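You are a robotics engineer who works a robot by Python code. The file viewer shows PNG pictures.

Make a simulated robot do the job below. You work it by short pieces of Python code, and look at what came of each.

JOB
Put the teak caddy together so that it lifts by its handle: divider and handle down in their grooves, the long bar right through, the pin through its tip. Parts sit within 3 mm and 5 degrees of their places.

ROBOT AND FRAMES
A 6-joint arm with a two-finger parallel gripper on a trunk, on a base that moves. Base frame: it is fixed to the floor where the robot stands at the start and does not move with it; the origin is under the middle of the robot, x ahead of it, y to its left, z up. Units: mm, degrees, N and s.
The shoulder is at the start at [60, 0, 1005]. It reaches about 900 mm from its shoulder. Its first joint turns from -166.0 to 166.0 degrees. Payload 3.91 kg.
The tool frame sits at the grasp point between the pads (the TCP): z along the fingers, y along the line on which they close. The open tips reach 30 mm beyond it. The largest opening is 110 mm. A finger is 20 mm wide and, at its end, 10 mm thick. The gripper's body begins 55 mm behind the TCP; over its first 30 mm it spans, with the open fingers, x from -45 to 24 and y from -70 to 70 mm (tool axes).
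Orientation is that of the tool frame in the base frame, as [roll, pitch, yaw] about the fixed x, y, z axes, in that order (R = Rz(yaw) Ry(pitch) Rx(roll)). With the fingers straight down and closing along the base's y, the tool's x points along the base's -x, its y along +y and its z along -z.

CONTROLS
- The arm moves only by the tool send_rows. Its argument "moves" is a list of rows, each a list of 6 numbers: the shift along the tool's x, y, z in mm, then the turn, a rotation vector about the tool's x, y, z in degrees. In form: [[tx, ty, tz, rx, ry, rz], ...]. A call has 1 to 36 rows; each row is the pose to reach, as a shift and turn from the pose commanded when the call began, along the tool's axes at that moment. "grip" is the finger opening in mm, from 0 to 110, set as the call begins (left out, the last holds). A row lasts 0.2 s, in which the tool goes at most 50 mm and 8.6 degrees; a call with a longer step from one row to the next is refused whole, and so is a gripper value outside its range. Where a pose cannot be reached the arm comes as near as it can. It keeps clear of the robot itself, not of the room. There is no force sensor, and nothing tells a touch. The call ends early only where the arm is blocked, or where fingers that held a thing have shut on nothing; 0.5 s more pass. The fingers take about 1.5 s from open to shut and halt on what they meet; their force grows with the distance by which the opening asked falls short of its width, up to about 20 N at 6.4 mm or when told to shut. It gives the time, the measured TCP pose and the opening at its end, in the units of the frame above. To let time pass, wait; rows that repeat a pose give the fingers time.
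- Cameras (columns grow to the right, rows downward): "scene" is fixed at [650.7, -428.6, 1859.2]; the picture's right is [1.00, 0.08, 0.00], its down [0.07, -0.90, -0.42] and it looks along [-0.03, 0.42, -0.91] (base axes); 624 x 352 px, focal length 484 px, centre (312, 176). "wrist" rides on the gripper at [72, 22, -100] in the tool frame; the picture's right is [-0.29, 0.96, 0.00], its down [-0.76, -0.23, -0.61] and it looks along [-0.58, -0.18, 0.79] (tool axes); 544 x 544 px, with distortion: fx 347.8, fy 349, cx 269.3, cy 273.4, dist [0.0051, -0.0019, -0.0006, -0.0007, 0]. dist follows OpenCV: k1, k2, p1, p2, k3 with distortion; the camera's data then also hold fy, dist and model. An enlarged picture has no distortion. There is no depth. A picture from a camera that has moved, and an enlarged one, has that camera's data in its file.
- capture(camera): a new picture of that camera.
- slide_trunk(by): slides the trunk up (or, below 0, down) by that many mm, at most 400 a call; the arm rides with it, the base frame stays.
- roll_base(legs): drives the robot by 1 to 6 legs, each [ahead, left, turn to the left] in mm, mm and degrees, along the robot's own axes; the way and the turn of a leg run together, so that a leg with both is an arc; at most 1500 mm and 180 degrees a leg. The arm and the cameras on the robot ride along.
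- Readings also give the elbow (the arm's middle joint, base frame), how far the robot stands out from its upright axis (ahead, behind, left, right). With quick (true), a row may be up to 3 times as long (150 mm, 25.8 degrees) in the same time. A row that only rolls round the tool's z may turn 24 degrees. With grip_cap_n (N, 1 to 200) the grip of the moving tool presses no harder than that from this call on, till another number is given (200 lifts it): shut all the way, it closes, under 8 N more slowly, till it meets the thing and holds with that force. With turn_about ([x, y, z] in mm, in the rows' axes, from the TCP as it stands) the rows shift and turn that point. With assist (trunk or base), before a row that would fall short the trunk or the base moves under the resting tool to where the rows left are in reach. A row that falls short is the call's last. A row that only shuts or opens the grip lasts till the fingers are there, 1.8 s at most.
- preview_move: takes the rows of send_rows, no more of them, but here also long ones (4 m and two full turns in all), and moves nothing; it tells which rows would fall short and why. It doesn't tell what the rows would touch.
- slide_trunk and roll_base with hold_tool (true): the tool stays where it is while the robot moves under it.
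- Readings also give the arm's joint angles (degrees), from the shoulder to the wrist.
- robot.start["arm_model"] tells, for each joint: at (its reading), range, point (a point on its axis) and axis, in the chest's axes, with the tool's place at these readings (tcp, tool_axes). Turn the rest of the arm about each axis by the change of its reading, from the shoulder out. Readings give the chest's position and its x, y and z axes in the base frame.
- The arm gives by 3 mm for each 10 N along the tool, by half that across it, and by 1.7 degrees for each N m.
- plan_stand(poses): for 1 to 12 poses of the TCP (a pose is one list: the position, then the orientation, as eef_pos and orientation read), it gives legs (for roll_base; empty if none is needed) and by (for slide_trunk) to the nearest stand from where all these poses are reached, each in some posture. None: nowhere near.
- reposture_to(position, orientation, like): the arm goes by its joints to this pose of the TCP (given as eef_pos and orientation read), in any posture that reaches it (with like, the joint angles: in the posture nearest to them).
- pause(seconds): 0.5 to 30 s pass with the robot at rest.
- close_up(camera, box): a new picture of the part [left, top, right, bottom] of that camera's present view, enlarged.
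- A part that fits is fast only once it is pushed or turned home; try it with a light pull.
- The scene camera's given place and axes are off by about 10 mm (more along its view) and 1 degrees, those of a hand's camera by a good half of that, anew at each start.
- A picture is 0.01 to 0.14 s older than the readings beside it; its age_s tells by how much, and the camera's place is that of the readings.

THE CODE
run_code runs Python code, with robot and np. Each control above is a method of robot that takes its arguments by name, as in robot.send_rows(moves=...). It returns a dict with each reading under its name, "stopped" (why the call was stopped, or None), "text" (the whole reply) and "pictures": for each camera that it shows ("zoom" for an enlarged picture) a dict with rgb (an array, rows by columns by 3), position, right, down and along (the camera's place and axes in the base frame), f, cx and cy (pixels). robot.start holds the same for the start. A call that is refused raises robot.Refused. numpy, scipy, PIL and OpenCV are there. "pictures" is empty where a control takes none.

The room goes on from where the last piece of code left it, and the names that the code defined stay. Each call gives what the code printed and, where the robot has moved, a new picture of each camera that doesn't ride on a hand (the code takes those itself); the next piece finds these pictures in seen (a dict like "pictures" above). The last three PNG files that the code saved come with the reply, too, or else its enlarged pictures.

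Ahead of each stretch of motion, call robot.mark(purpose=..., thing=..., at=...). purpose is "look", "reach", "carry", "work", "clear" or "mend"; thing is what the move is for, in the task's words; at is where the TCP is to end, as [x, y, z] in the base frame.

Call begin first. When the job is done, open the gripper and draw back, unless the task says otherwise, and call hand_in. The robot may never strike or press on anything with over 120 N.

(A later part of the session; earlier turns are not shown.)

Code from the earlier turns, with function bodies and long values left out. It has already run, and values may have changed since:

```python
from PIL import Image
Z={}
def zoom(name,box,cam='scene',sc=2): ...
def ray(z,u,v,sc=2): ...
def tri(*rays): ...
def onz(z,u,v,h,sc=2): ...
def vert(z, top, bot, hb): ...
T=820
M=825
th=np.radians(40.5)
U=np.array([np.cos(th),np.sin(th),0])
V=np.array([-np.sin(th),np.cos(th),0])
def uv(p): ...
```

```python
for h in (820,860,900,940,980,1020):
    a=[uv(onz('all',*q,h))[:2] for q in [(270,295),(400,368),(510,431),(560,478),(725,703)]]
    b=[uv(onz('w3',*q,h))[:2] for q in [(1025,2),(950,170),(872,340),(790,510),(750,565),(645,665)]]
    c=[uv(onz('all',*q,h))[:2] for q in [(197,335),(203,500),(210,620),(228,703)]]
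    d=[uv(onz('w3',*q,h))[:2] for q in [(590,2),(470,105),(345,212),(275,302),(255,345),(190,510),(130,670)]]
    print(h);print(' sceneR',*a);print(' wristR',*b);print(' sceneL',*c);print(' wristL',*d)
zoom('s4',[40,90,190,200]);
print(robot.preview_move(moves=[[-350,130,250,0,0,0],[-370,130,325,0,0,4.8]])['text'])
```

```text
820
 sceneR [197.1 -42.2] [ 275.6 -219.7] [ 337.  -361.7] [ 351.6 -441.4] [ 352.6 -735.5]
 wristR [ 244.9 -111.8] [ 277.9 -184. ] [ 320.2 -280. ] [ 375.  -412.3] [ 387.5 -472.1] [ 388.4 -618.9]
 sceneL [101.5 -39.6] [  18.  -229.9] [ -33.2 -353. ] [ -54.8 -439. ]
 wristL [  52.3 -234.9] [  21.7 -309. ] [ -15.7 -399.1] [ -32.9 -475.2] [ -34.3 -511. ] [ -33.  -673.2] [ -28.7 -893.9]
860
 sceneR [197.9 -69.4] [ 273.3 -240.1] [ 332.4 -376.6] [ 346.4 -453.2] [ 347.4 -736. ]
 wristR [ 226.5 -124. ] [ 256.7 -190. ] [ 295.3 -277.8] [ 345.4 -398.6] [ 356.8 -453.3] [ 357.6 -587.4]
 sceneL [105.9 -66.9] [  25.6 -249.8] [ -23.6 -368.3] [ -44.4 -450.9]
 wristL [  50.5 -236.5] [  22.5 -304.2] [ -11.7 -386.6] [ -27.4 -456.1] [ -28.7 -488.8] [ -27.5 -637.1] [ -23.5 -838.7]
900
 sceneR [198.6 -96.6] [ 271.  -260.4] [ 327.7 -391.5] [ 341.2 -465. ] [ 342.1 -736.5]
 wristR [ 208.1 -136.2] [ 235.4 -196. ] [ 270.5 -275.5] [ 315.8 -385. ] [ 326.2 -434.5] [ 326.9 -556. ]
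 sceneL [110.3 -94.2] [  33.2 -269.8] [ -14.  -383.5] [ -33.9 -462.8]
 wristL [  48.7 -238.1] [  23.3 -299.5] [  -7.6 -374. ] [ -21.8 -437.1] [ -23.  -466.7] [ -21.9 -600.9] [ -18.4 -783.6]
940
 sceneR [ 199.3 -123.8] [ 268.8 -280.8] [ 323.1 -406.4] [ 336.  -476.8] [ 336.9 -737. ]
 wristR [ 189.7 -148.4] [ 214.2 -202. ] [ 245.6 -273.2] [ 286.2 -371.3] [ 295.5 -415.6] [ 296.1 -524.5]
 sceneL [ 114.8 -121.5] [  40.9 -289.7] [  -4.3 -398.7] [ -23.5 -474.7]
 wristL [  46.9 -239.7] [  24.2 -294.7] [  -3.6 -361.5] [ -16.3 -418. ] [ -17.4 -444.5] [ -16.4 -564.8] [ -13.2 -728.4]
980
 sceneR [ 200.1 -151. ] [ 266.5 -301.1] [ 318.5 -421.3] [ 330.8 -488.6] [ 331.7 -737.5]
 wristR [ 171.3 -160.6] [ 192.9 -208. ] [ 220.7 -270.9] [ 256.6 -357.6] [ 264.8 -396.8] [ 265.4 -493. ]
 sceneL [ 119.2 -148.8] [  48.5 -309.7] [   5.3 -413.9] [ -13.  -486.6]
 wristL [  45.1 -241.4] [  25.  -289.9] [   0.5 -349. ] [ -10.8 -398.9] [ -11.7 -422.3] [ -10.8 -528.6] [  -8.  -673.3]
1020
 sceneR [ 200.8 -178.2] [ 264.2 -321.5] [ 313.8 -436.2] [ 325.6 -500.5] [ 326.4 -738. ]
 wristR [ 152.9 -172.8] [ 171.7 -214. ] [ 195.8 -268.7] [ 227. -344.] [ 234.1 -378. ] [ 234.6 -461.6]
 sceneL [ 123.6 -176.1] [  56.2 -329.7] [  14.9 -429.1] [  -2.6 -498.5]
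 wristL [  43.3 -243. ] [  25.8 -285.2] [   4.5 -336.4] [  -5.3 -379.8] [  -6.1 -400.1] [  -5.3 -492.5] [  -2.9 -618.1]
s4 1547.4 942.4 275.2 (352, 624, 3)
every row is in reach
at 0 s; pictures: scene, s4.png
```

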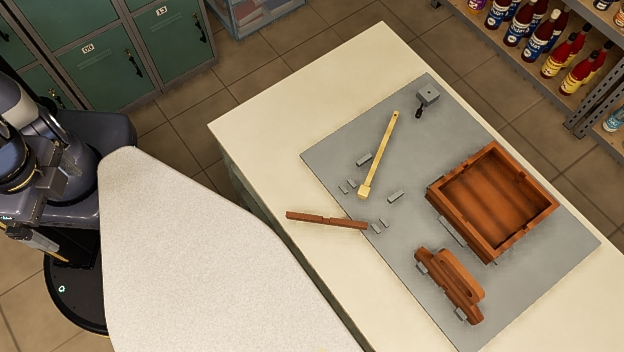

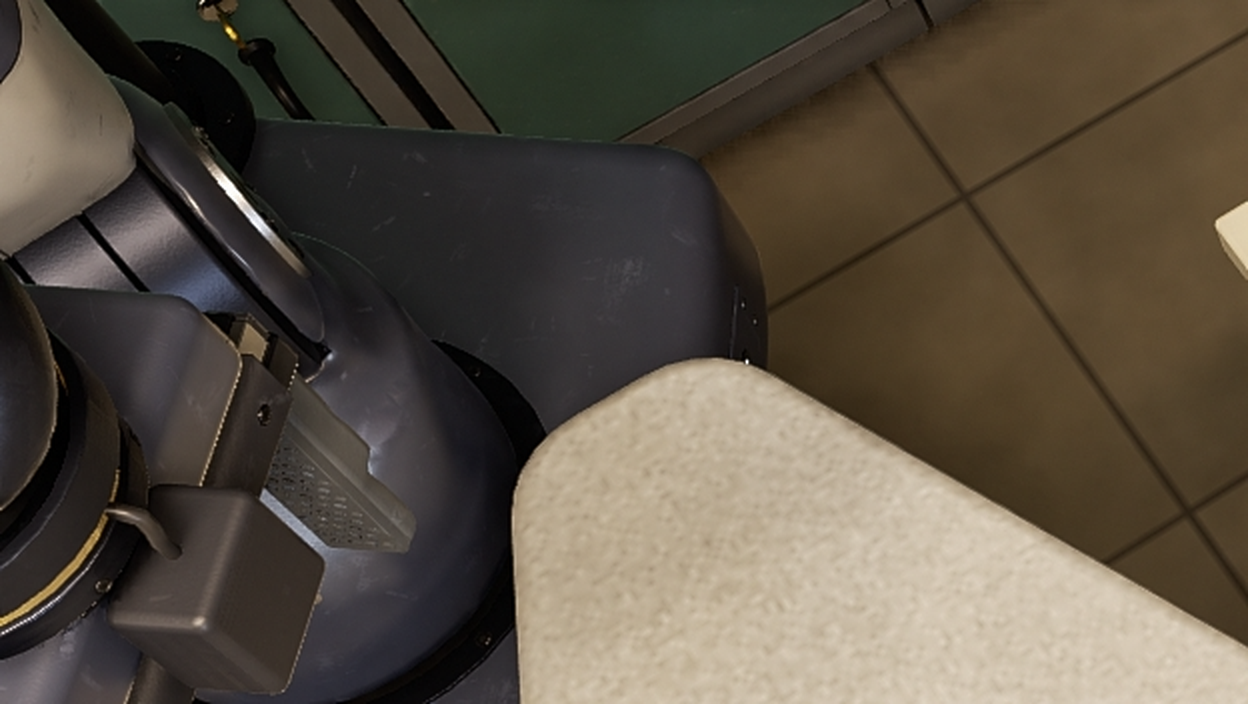

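```python
from scipy.spatial.transform import Rotation as Rot, Slerp
from scipy.optimize import least_squares
import cv2
def Rrpy(o): return Rot.from_euler('xyz',o,degrees=True).as_matrix()
def rpy(R): return Rot.from_matrix(R).as_euler('xyz',degrees=True)
def Rv(v): return Rot.from_rotvec(np.array(v,float),degrees=True).as_matrix()
def rv(R): return Rot.from_matrix(R).as_rotvec(degrees=True)
def Rdown(yaw): return Rrpy([180,0,yaw])   # yaw = direction of tool x
S={'last':robot.start,'cmd':(np.array(robot.start['eef_pos'],float),Rdown(180))}
LOG=[]
def show(r):
    print({k:r[k] for k in ('stopped','clock','eef_pos','orientation','opening','joint angles','robot x, y, heading','chest position') if k in r})
def path(wps,vmax=44,wmax=7.5,blend=0,acc=3,start=None):
    P=[start or S['cmd']]+[(np.array(p,float),R) for p,R in wps]
    pts=[P[0][0]];qs=[Rot.from_matrix(P[0][1]).as_quat()]
    for (p0,R0),(p1,R1) in zip(P[:-1],P[1:]):
        w=rv(R0.T@R1);L=max(np.linalg.norm(p1-p0)/vmax,np.linalg.norm(w)/wmax);n=max(1,int(np.ceil(L*40)))
        for i in range(1,n+1):
            pts.append(p0+(p1-p0)*i/n);q=Rot.from_matrix(R0@Rv(w*i/n)).as_quat()
            qs.append(q if q@qs[-1]>0 else -q)
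    A=np.hstack([pts,qs]);N=len(A)
    if blend:
        k=int(blend*40);B=A.copy()
        for i in range(N):
            m=min(k,i,N-1-i);B[i]=A[i-m:i+m+1].mean(0)
        A=B
    L=(N-1)/40
    ta=min(acc,np.sqrt(L*acc));T=L/(ta/acc)+ta;n=max(1,int(np.ceil(T)))
    tt=np.linspace(0,T,2001);v=np.minimum(1,np.minimum(tt,T-tt)/ta);v=0.5-0.5*np.cos(np.pi*v);s=np.cumsum(v);s/=s[-1]
    out=[]
    for i in range(1,n+1):
        x=np.interp(T*i/n,tt,s)*(N-1);j=min(int(x),N-2);a=A[j]+(A[j+1]-A[j])*(x-j)
        out.append((a[:3],Rot.from_quat(a[3:]).as_matrix()))
    return out
def torows(ps,start=None):
    p0,R0=start or S['cmd']
    return [[round(float(x),3) for x in np.r_[R0.T@(p-p0),rv(R0.T@R)]] for p,R in ps]
def go(wps,grip=None,kw={},**k):
    ps=path(wps,**k);rows=torows(ps);assert len(rows)<=36,len(rows)
    a=dict(moves=rows,**kw)
    if grip is not None:a['grip']=grip
    r=robot.send_rows(**a);S['last']=r;S['cmd']=ps[-1];LOG.append((S['cmd'],r));show(r)
    print(len(rows),'rows; meas-cmd',np.array(r['eef_pos'])-ps[-1][0],np.round(rv(Rrpy(r['orientation'])@ps[-1][1].T),2).tolist())
    if r['stopped']:print(r['text'])
    return r
def grip(g,**kw):
    r=robot.send_rows(moves=[[0]*6],grip=g,**kw);S['last']=r;LOG.append((S['cmd'],r));show(r);return r
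def zoom(name,box,cam='scene',sc=2,save=True):
    r=robot.close_up(camera=cam,box=[int(round(b)) for b in box])
    z=dict(r['pictures']['zoom']);z['cam']=cam;z['st']=len(LOG);z['cmd']=S['cmd'];z['rd']={k:v for k,v in S['last'].items() if k not in('pictures','text')};Z[name]=z
    if save:
        im=Image.fromarray(z['rgb']); im.resize((int(im.width*sc),int(im.height*sc)),Image.LANCZOS).save(name+'.png')
    return z
for n,z in Z.items():
    z['cam']='wrist' if n.startswith('w') else 'scene';z['st']=0;z['cmd']=S['cmd'];z['rd']={k:v for k,v in S['last'].items() if k not in('pictures','text')}
# sharp scene tiles of the untouched layout, for later fitting
for i,(x,y) in enumerate([(410,165),(470,165),(490,185),(430,215),(400,238),(415,275),(320,160),(340,105),(520,215),(280,130)]):
    zoom('t%d'%i,[x,y,x+104,y+59],save=False)
for h in (650,700,750,800,840): print(h,[round(float(np.linalg.norm(onz('s4',*q,h)[:2]-[60,0]))) for q in [(440,340),(548,430),(512,620),(430,690)]])
robot.mark(purpose='reach',thing='divider',at=[629,-62,860])
r=go([([560,-85,1020],Rdown(176)),([629,-62,935],Rdown(175.2))],grip=45,blend=2)
zoom('d0',[0,0,544,544],cam='wrist');
```

```text
650 [211, 150, 64, 63]
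700 [175, 122, 35, 33]
750 [141, 98, 22, 19]
800 [110, 82, 44, 42]
840 [89, 79, 68, 66]
{'stopped': None, 'clock': 3.9, 'eef_pos': [628.9, -62.4, 935.3], 'orientation': [-179.8, 0.1, 175.1], 'opening': 44.9, 'joint angles': [6.2, 49.4, 0.0, 56.9, -0.2, 73.6, -1.3], 'robot x, y, heading': [-0.2, 1.3, -0.1], 'chest position': [1.3, 1.7, 1004.5]}
14 rows; meas-cmd [-0.1 -0.4  0.3] [-0.21, -0.08, -0.1]
at 4 s; pictures: scene, d0.png
```

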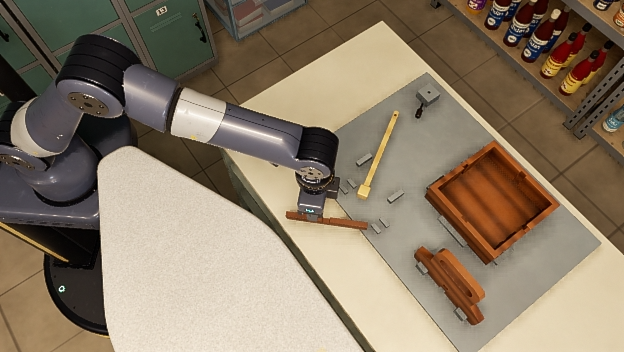

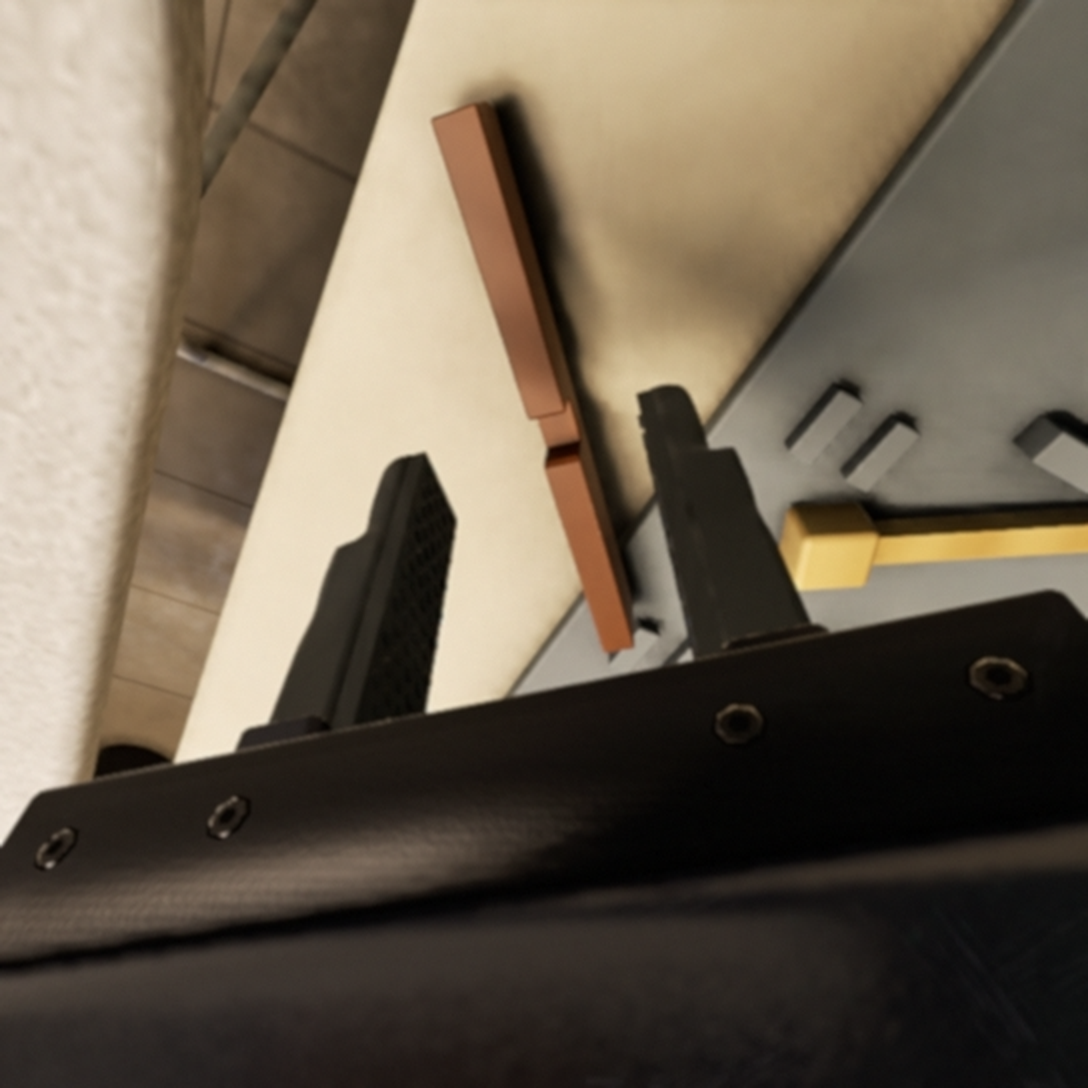

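```python
zoom('d1',[185,20,285,120],cam='wrist');
zoom('d2',[185,130,365,310],cam='wrist');
zoom('d3',[290,150,544,404],cam='wrist');
for n in ('w3','d0'):
    z=Z[n];Rc=np.c_[z['right'],z['down'],z['along']];R=Rrpy(z['rd']['orientation'])
    print(n,R.T@(z['position']-z['rd']['eef_pos']),np.round(R.T@Rc,4).tolist())
    R=z['cmd'][1];print(n,R.T@(z['position']-z['cmd'][0]),np.round(R.T@Rc,4).tolist())
zoom('ds',[275,180,379,239],save=False);
```

```text
w3 [  73.1   21.8 -102.7] [[-0.2889, -0.7602, -0.5817], [0.9574, -0.2297, -0.1754], [-0.0003, -0.6077, 0.7942]]
w3 [  73.1   21.9 -102.7] [[-0.2906, -0.7598, -0.5814], [0.9569, -0.231, -0.1764], [-0.0003, -0.6077, 0.7942]]
d0 [  72.7   19.9 -100.2] [[-0.2902, -0.759, -0.5828], [0.957, -0.2314, -0.1752], [-0.0018, -0.6085, 0.7935]]
d0 [  72.9   20.  -100.3] [[-0.2919, -0.7576, -0.5838], [0.9565, -0.2306, -0.179], [0.001, -0.6106, 0.7919]]
at 4 s; pictures: d1.png, d2.png, d3.png
```

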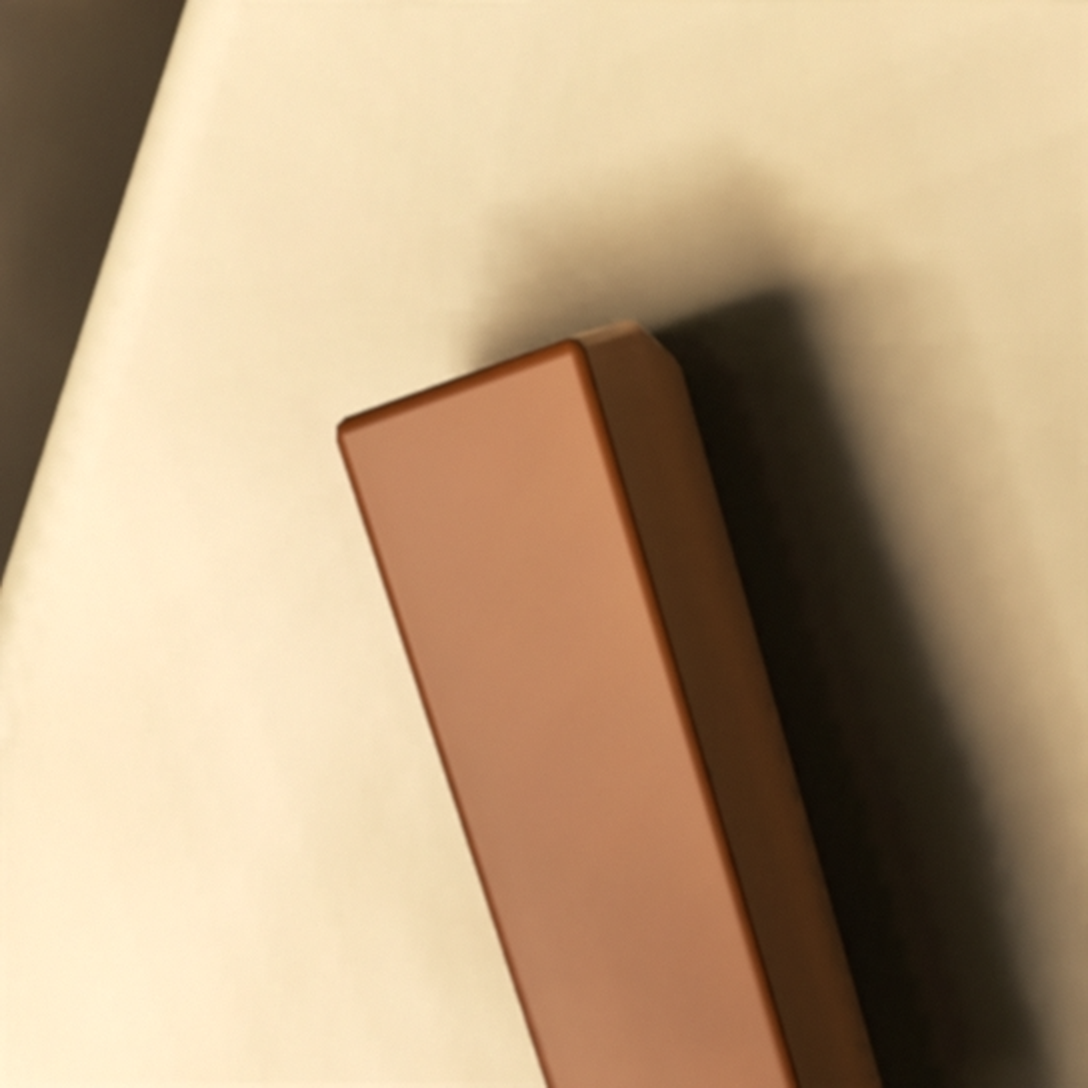

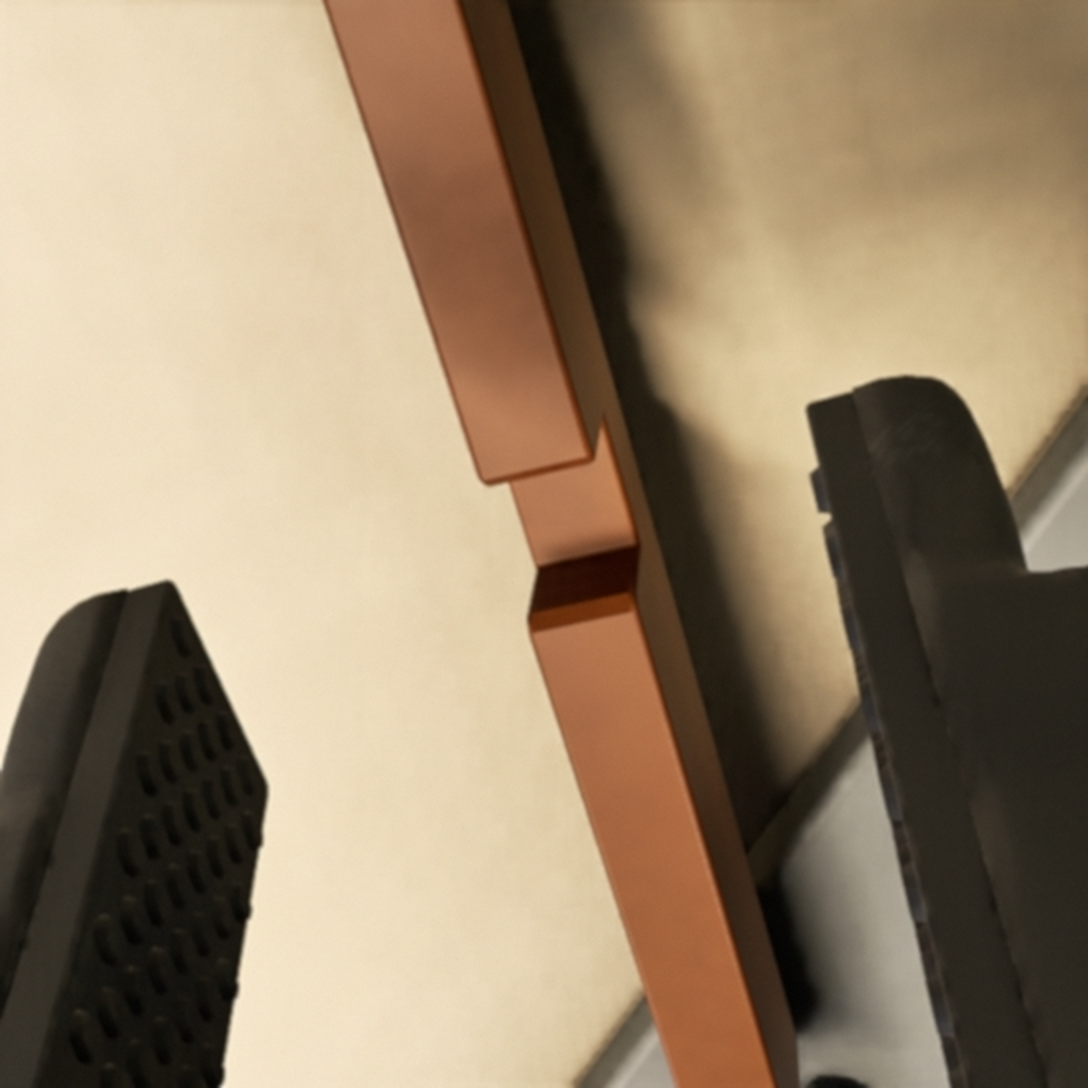

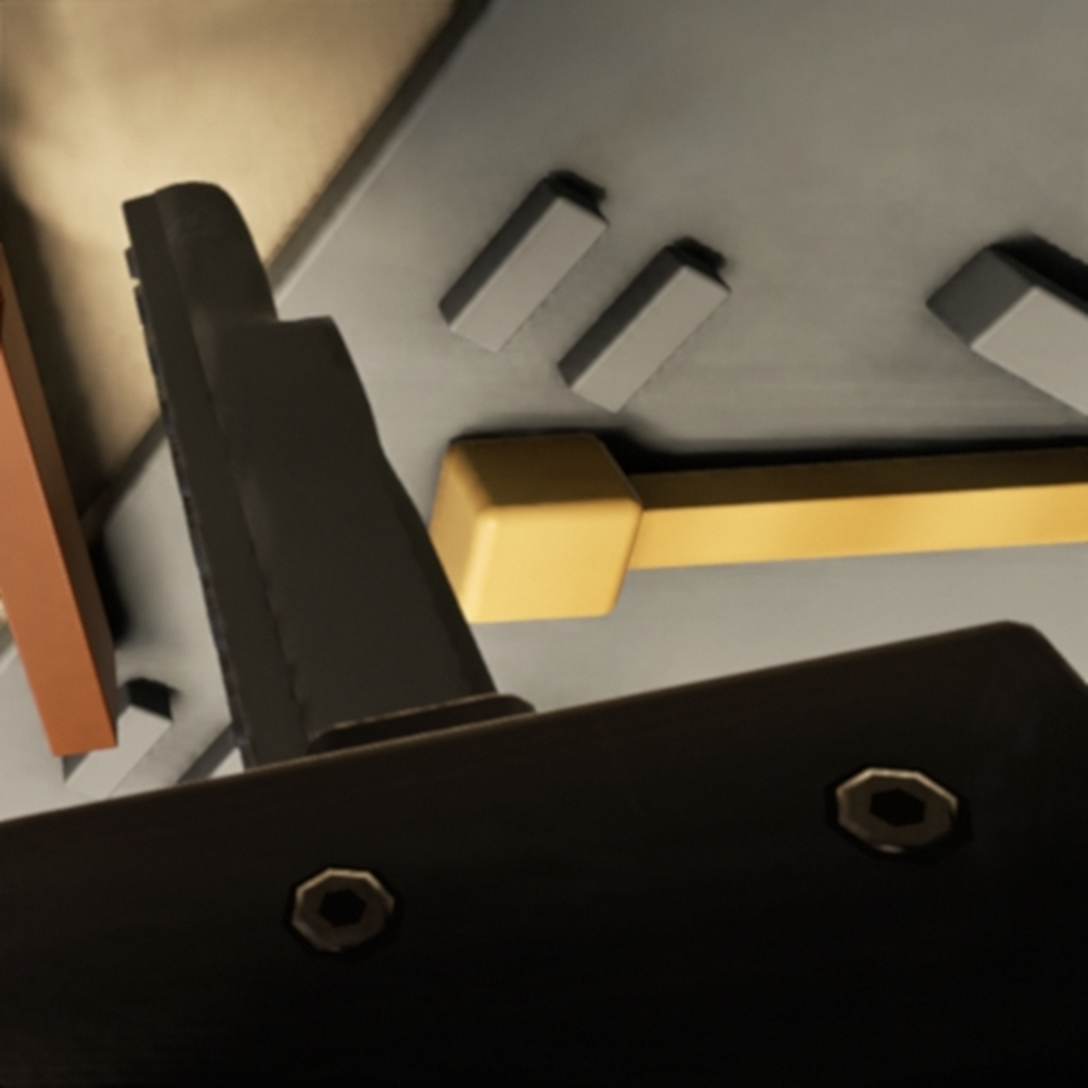

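```python
def save(name,sc=2,gamma=1):
    a=Z[name]['rgb']
    if gamma!=1:a=(255*(a/255.)**gamma).astype(np.uint8)
    im=Image.fromarray(a); im.resize((int(im.width*sc),int(im.height*sc)),Image.LANCZOS).save(name+'.png')
zoom('c1',[410,180,514,239]);save('t1');save('t6')
```

```text
at 4 s; pictures: c1.png, t1.png, t6.png
```

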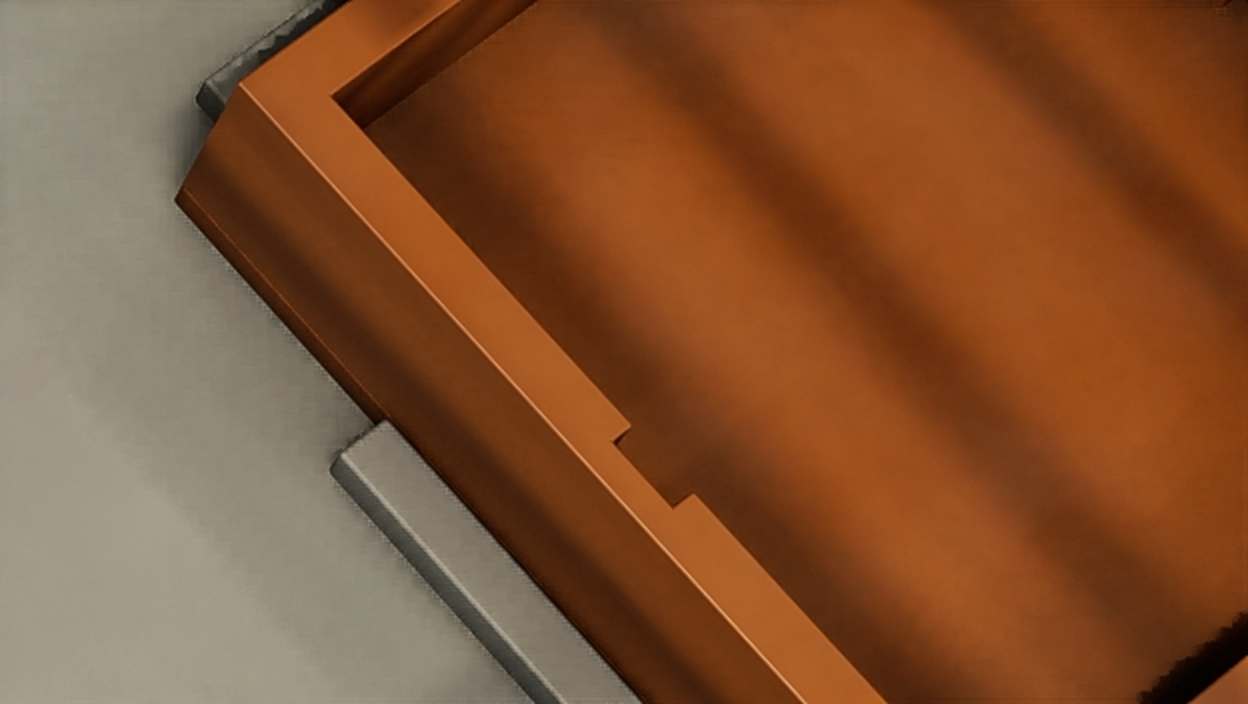

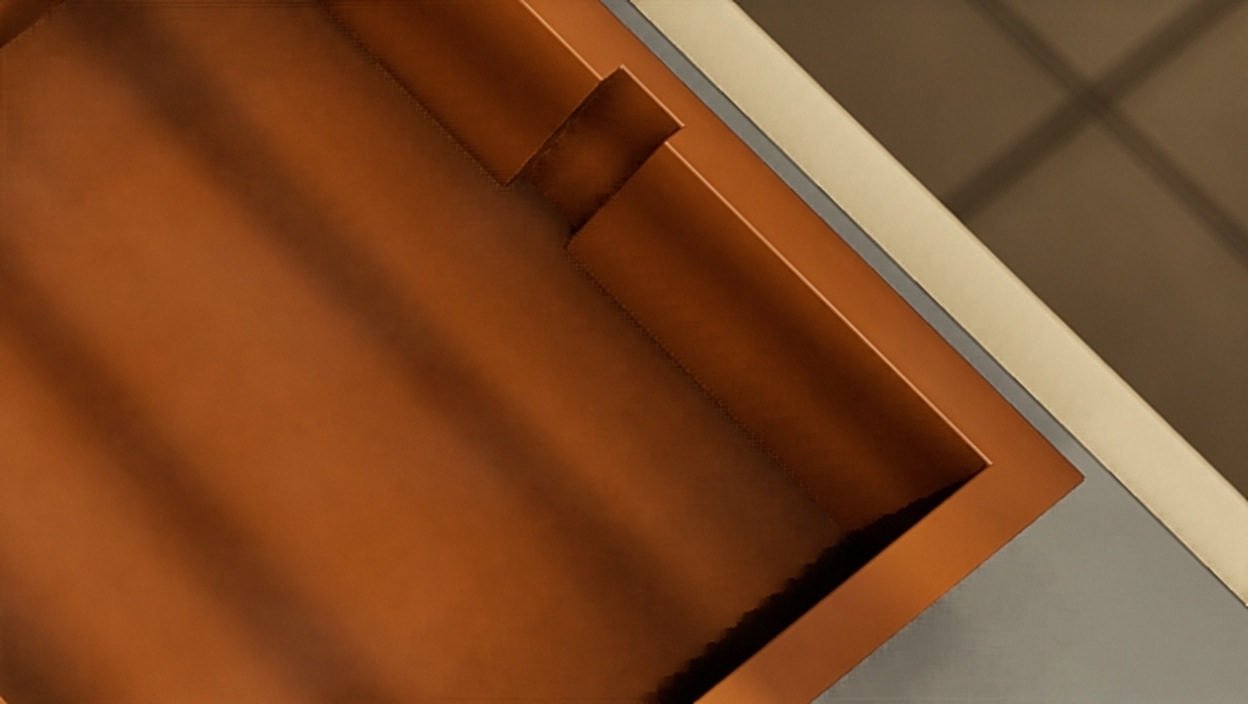

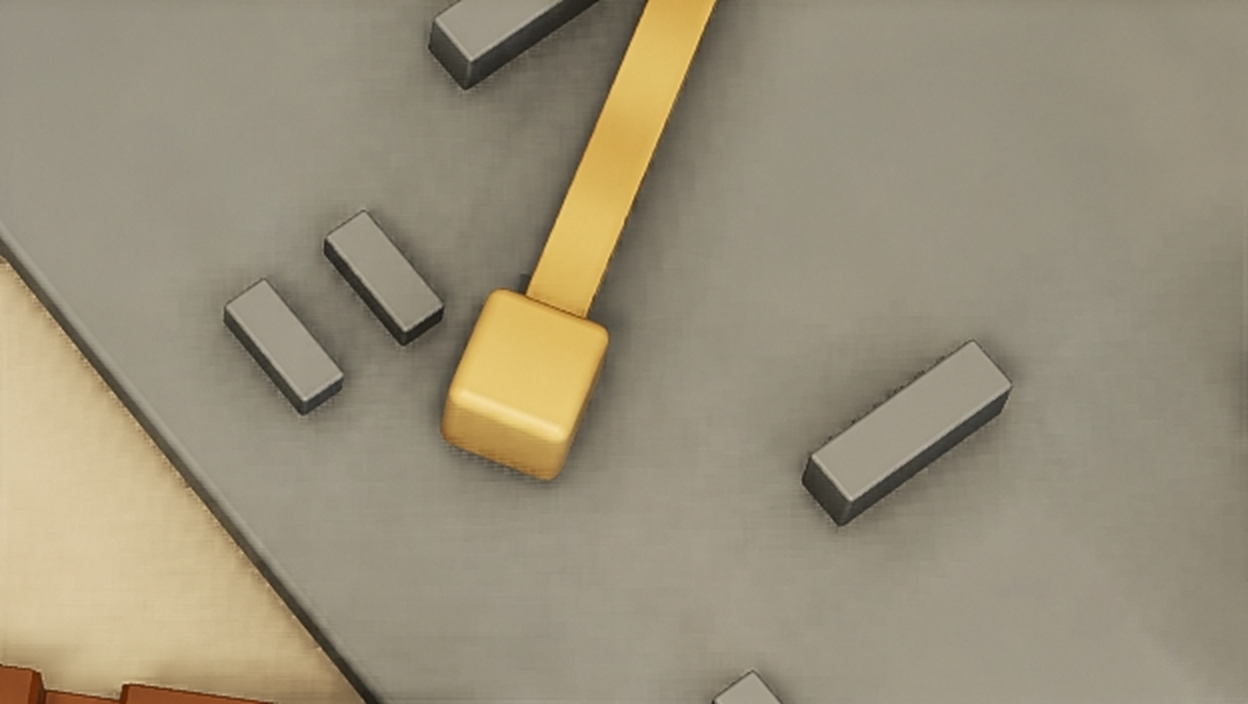

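```python
src=r'''
Rhe=Rot.from_matrix(np.array([[-0.2896,-0.7596,-0.5822],[0.9572,-0.2305,-0.1753],[0,-0.608,0.794]])).as_matrix()
_p=robot.start['pictures']['scene'];Rsc=Rot.from_matrix(np.c_[_p['right'],_p['down'],_p['along']]).as_matrix();psc=np.array(_p['position'],float)
def Rv(v): return cv2.Rodrigues(np.radians(np.array(v,float)))[0]
PR={};P={};OBS=[];FR={};ST={};CON=[]
def par(n,v,s):
    PR[n]=(float(v),float(s));P[n]=float(v)
def par6(n,sp,sr):
    sp=np.broadcast_to(sp,3);sr=np.broadcast_to(sr,3)
    for i in range(3):par(n+'_p%d'%i,0,sp[i]);par(n+'_r%d'%i,0,sr[i])
def g6(Q,n): return np.array([Q[n+'_p0'],Q[n+'_p1'],Q[n+'_p2']]),Rv([Q[n+'_r0'],Q[n+'_r1'],Q[n+'_r2']])
def frame(n,p,R,sp,sr,parent=None): FR[n]=(np.array(p,float),R,parent);par6(n,sp,sr)
def station(z):
    k=z['st']
    if k not in ST:
        p=np.array(z['rd']['eef_pos'],float);R=Rrpy(z['rd']['orientation']);ST[k]=1
        frame('st%d'%k,p,R,0.45,0.12)
def pose(n,Q=None,st=None):
    Q=P if Q is None else Q
    if n=='w':return np.zeros(3),np.eye(3)
    if n=='tool':return pose('st%d'%st,Q)
    if n=='mat':return np.array([0,0,Q['M']]),Rv([0,0,Q['psi']])
    p0,R0,pa=FR[n];dp,dR=g6(Q,n);p,R=p0+R0@dp,R0@dR
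    if pa and (pa!='tool' or st is not None):
        a,B=pose(pa,Q,st);return a+B@p,B@R
    return p,R
def campose(z,Q=None): return pose('sc',Q) if z['cam']=='scene' else pose('he',Q,z['st'])
def proj(z,X,Q=None,cp=None):
    o,R=cp or campose(z,Q);c=(np.asarray(X)-o)@R
    return 2*(c[...,:2]/c[...,2:]*z['f']+[z['cx'],z['cy']])
def ray(z,u,v,sc=2):
    if isinstance(z,str): z=Z[z]
    station(z);o,R=campose(z);d=R@np.array([(u/2-z['cx'])/z['f'],(v/2-z['cy'])/z['f'],1]);return o,d/np.linalg.norm(d)
def onpl(z,u,v,fr,ax,val):
    o,d=ray(z,u,v);p,R=pose(fr,None,Z[z]['st']);o=R.T@(o-p);d=R.T@d;return o+d*(val-o[ax])/d[ax]
def ob(pic,fr,L,s=1.3):
    if Z[pic]['cam']=='wrist' or fr=='tool' or (fr in FR and FR[fr][2]=='tool'):station(Z[pic])
    for it in L:
        u,v,e=it[:3];OBS.append(dict(pic=pic,fr=fr,uv=np.array([u,v],float),e=e,c=compile('('+e+')','e','eval'),s=it[3] if len(it)>3 else s))
class Tr(dict):
    def __getitem__(s,k): v=dict.__getitem__(s,k);s.used.add(k);return v
def res1(o,Q,C):
    z=Z[o['pic']];k=(o['fr'],z['st'])
    if k not in C:C[k]=pose(o['fr'],Q,z['st'])
    k2=('cam',z['cam'],z['st'])
    if k2 not in C:C[k2]=campose(z,Q)
    p,R=C[k];X=np.array(eval(o['c'],{},Q),float).reshape(-1,3)@R.T+p;q=proj(z,X,Q,C[k2])
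    if len(q)==1:return (q[0]-o['uv'])/o['s']
    d=q[1]-q[0];d/=np.linalg.norm(d);e=o['uv']-q[0]
    return np.array([(d[0]*e[1]-d[1]*e[0])/o['s'],0])
def solve(it=8,verbose=2.5):
    global COV,NAMES
    NAMES=list(PR);ix={n:i for i,n in enumerate(NAMES)};dep={n:[] for n in NAMES}
    fs=[(lambda Q,C,o=o:res1(o,Q,C)) for o in OBS]+[(lambda Q,C,f=f:np.array([f(Q),0])) for f in CON]
    for i,f in enumerate(fs):
        t=Tr(P);t.used=set();f(t,{})
        for n in t.used:dep[n].append(i)
    mu=np.array([PR[n][0] for n in NAMES]);sg=np.array([PR[n][1] for n in NAMES])
    for k in range(it):
        C={};r=np.array([f(P,C) for f in fs]);J=np.zeros((len(fs),2,len(NAMES)))
        for n in NAMES:
            if not dep[n] or PR[n][1]<1e-4:continue
            Q=dict(P);Q[n]+=1e-4;C={}
            for i in dep[n]:J[i,:,ix[n]]=(fs[i](Q,C)-r[i])/1e-4
        nr=np.linalg.norm(r,axis=1);w=np.ones(len(r)) if k<2 else 1/np.sqrt(np.maximum(1,nr/2))
        Jm=(J*w[:,None,None]).reshape(-1,len(NAMES));rm=(r*w[:,None]).ravel();x=np.array([P[n] for n in NAMES])
        H=Jm.T@Jm+np.diag(1/sg**2);dx=-np.linalg.solve(H,Jm.T@rm+(x-mu)/sg**2)
        for n,d in zip(NAMES,dx):P[n]+=d
        if k>2 and abs(dx).max()<0.01:break
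    COV=np.linalg.inv(H);C={};r=np.array([f(P,C) for f in fs]);nr=np.linalg.norm(r,axis=1)
    print('rms',round(float(np.sqrt((nr**2).mean())),2),'n',len(fs))
    for o,e,m in zip(OBS,r,nr):
        if m>verbose:print('  out',o['pic'],o['fr'],o['uv'],o['e'],e*o['s'])
def pp(*ns):
    print('; '.join('%s %.2f(%.2f)'%(n,P[n],np.sqrt(COV[i,i])) for a in ns for i,n in enumerate(NAMES) if n==a or n.startswith(a+'_')))
def sig(f):
    t=Tr(P);t.used=set();y=np.atleast_1d(f(t));J=np.zeros((len(y),len(NAMES)))
    for n in t.used:
        Q=dict(P);Q[n]+=1e-4;J[:,NAMES.index(n)]=(np.atleast_1d(f(Q))-y)/1e-4
    return np.round(y,2).tolist(),np.round(np.sqrt(np.diag(J@COV@J.T)),2).tolist()
def W(fr,x,Q=None,st=None):
    p,R=pose(fr,Q,st);return p+R@np.array(x,float)
def L(fr,X,Q=None,st=None):
    p,R=pose(fr,Q,st);return R.T@(np.array(X,float)-p)
'''
exec(src)
frame('sc',psc,Rsc,[8,8,15],0.8);frame('he',[72,22,-100],Rhe,4,0.5,'tool')
par('M',825,30);par('psi',40.5,5)
frame('cad',[779,-656,0],np.eye(3),[50,50,1e-5],[1e-5,1e-5,1],'mat')
for n,v in dict(La=100,Lb=100,H=57,Ia=87,Ib=87,F=8,g1=6.5,g2=9,Ga=92,Gb=92,dl=91,dw=5.6,dh=24,n1=9.5,n2=8,nd=12).items():par(n,v,10)
ob('g1','cad',[(891,59,'La,Lb,H'),(891,134,'Ia,Ib,H'),(121,621,'-La,Lb,H'),(212,632,'-Ia,Ib,H'),(529,398,'-g1,Ib,H'),(584,359,'g1,Ib,H'),(541,314,'g1,Lb,H'),(487,352,'-g1,Lb,H'),(511,377,'-g1,Gb,H'),(565,340,'g1,Gb,H'),(512,468,'g1,Ib,F',2),(808,254,'Ia,Ib,F',2)])
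ob('g2','cad',[(302,613,'-La,-Lb,H'),(300,520,'-Ia,-Ib,H'),(197,697,'-La,-Lb,0',2),(628,259,'-g1,-Ib,H'),(681,215,'g1,-Ib,H'),(730,265,'g1,-Lb,H'),(677,309,'-g1,-Lb,H'),(648,279,'-g1,-Gb,H'),(701,237,'g1,-Gb,H')])
ob('c1','cad',[(241,83,'-La,Lb,H'),(331,95,'-Ia,Ib,H'),(174,200,'-La,Lb,0',2),(631,428,'-Ia,g2,H'),(612,441,'-Ga,g2,H'),(673,508,'-Ga,-g2,H'),(694,493,'-Ia,-g2,H')])
ob('t1','cad',[(1085,478,'La,-Lb,H'),(991,464,'Ia,-Ib,H'),(603,80,'Ia,g2,H'),(621,66,'Ga,g2,H'),(684,127,'Ga,-g2,H'),(666,141,'Ia,-g2,H'),(566,247,'Ia,-g2,F',2),(505,187,'Ia,g2,F',2)])
for n,v in dict(a0=510,a1=520,b0=535,b1=545,av0=-440,av1=-415,ah=6,r0=590,r1=630,rv0=-420,rv1=-410,qv0=-550,qv1=-540,rh=12,k0=845,k1=885,kv0=-375,kv1=-335,kh=24).items():par(n,v,60)
ob('t6','mat',[(226,306,'a0,av1,ah'),(264,279,'a1,av1,ah'),(344,375,'a1,av0,ah'),(305,403,'a0,av0,ah'),(303,416,'a0,av0,0'),(326,237,'b0,av1,ah'),(364,210,'b1,av1,ah'),(444,305,'b1,av0,ah'),(406,333,'b0,av0,ah'),(403,346,'b0,av0,0'),(435,19,'r0,rv1,rh'),(471,62,'r0,rv0,rh'),(466,90,'r0,rv0,0'),(811,455,'r0,qv1,rh'),(973,339,'r1,qv1,rh'),(1013,384,'r1,qv0,rh'),(851,502,'r0,qv0,rh'),(841,526,'r0,qv0,0')])
ob('d3','mat',[(556,190,'a0,av1,ah'),(608,224,'a1,av1,ah'),(497,352,'a1,av0,ah'),(449,324,'a0,av0,ah'),(682,260,'b0,av1,ah'),(732,290,'b1,av1,ah'),(617,412,'b1,av0,ah'),(570,386,'b0,av0,ah'),(972,346,'r0,rv0,rh'),(1036,284,'r0,rv1,rh'),(925,302,'r0,rv0,0')],2)
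ob('pin','mat',[(512,226,'k0,kv1,kh'),(655,130,'k1,kv1,kh'),(786,260,'k1,kv0,kh'),(641,356,'k0,kv0,kh'),(617,421,'k0,kv0,0'),(488,292,'k0,kv1,0'),(760,326,'k1,kv0,0')])
par('fw',10,0.3);par('ft',30,0.5);par('fe',0.4,0.5)
ob('w3','tool',[(291,488,'fw,-55-fe,ft'),(331,552,'-fw,-55-fe,ft'),(799,349,'fw,55+fe,ft')],1.5)
ob('w2','tool',[(478,730,'fw,55+fe,ft'),(494,908,'-fw,55+fe,ft',5)],2)
ob('d2','tool',[(173,579,'fw,-22.5-fe,ft'),(269,790,'-fw,-22.5-fe,ft'),(806,405,'fw,22.5+fe,ft')],2.5)
# divider: origin top centre, x away from the start stand, z up
frame('dv',[654,-64,851],Rv([0,0,-4.8]),30,5)
ob('div2','dv',[(128,310,'-dl,-dw,0'),(138,251,'-dl,dw,0'),(560,372,'-n1,-dw,0'),(569,312,'-n1,dw,0'),(658,386,'n1,-dw,0'),(667,326,'n1,dw,0'),(1103,449,'dl,-dw,0'),(1111,387,'dl,dw,0'),(572,391,'-n2,-dw,-nd'),(651,402,'n2,-dw,-nd'),(400,383,'-dl,-dw,-dh,dl,-dw,-dh'),(900,455,'-dl,-dw,-dh,dl,-dw,-dh')])
ob('w1','dv',[(441,388,'-dl,-dw,0'),(515,380,'-dl,dw,0'),(437,772,'-n1,-dw,0'),(506,767,'-n1,dw,0'),(440,848,'n1,-dw,0'),(421,799,'n2,-dw,-nd'),(489,793,'n2,dw,-nd'),(408,500,'-dl,-dw,-dh,dl,-dw,-dh'),(406,860,'-dl,-dw,-dh,dl,-dw,-dh')],2)
ob('d1','dv',[(333,421,'-dl,-dw,0'),(582,335,'-dl,dw,0'),(878,1080,'-dl,dw,-dh,dl,dw,-dh')],3)
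ob('d2','dv',[(484,485,'-n1,-dw,0'),(594,458,'-n1,dw,0'),(530,632,'n1,-dw,0'),(633,609,'n1,dw,0'),(637,545,'n2,dw,-nd'),(538,567,'n2,-dw,-nd')],2.5)
ob('d3','dv',[(53,756,'dl,-dw,0'),(113,748,'dl,dw,0')],2)
solve()
pp('sc');pp('he');pp('M','psi','cad','fw','ft','fe');pp('La','Lb','H','Ia','Ib','F','g1','g2','Ga','Gb');pp('dl','dw','dh','n1','n2','nd','ah','rh','kh')
print(sig(lambda Q:pose('dv',Q)[0]),sig(lambda Q:rpy(pose('dv',Q)[1])))
print(sig(lambda Q:L('st1',pose('dv',Q)[0],Q)))
```

```text
rms 0.86 n 112
  out d3 mat [556. 190.] a0,av1,ah [3.7 3.7]
sc_p0 7.27(3.31); sc_r0 -0.13(0.11); sc_p1 5.45(2.07); sc_r1 -0.29(0.18); sc_p2 19.21(5.37); sc_r2 -0.07(0.16)
he_p0 -0.18(0.40); he_r0 -0.10(0.17); he_p1 -1.12(0.56); he_r1 -0.33(0.14); he_p2 -3.08(0.83); he_r2 -0.06(0.12)
M 828.64(1.86); psi 40.92(0.19); cad_p0 -16.51(3.20); cad_r0 0.00(0.00); cad_p1 -6.36(2.20); cad_r1 0.00(0.00); cad_p2 0.00(0.00); cad_r2 -0.02(0.09); fw 9.70(0.12); ft 30.00(0.50); fe 0.59(0.19)
La 97.17(0.65); Lb 97.37(0.60); H 55.66(0.80); Ia 85.85(0.57); Ib 85.89(0.53); F 7.73(0.77); g1 6.68(0.09); g2 7.69(0.09); Ga 90.78(0.61); Gb 90.87(0.57)
dl 89.77(0.51); dw 5.72(0.06); dh 24.11(0.63); n1 8.83(0.10); n2 7.34(0.16); nd 11.96(0.36); ah 6.56(0.38); rh 12.72(0.35); kh 23.91(0.37)
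([655.49, -68.86, 847.45], [0.85, 0.57, 1.47]) ([4.31, -3.85, -5.38], [0.31, 0.26, 0.14])
([-26.89, -3.93, 87.93], [0.66, 0.27, 1.38])
at 4 s; pictures: none, as the robot has not moved
```

```python
p,R=pose('dv');Rt=R@np.diag([-1,1,-1.]);pg=p+R@[-25,0,10]
robot.mark(purpose='reach',thing='divider',at=pg.round(1).tolist())
r=go([(p+R@[-25,0,45],Rt),(pg,Rt)],vmax=25,blend=1,acc=2)
zoom('e0',[0,0,544,544],cam='wrist');zoom('e1',[130,0,290,160],cam='wrist');zoom('e2',[190,180,400,390],cam='wrist');zoom('e3',[340,150,544,354],cam='wrist',save=False);
```

```text
{'stopped': None, 'clock': 5.6, 'eef_pos': [629.9, -66.2, 856.0], 'orientation': [175.8, 3.9, 174.6], 'opening': 44.9, 'joint angles': [8.3, 53.7, 0.0, 63.9, 5.2, 58.8, -5.6], 'robot x, y, heading': [-0.2, 1.3, -0.1], 'chest position': [1.3, 1.6, 1004.5]}
6 rows; meas-cmd [-0.   1.   0.3] [-0.12, -0.04, -0.02]
at 6 s; pictures: scene, e0.png, e1.png, e2.png
```

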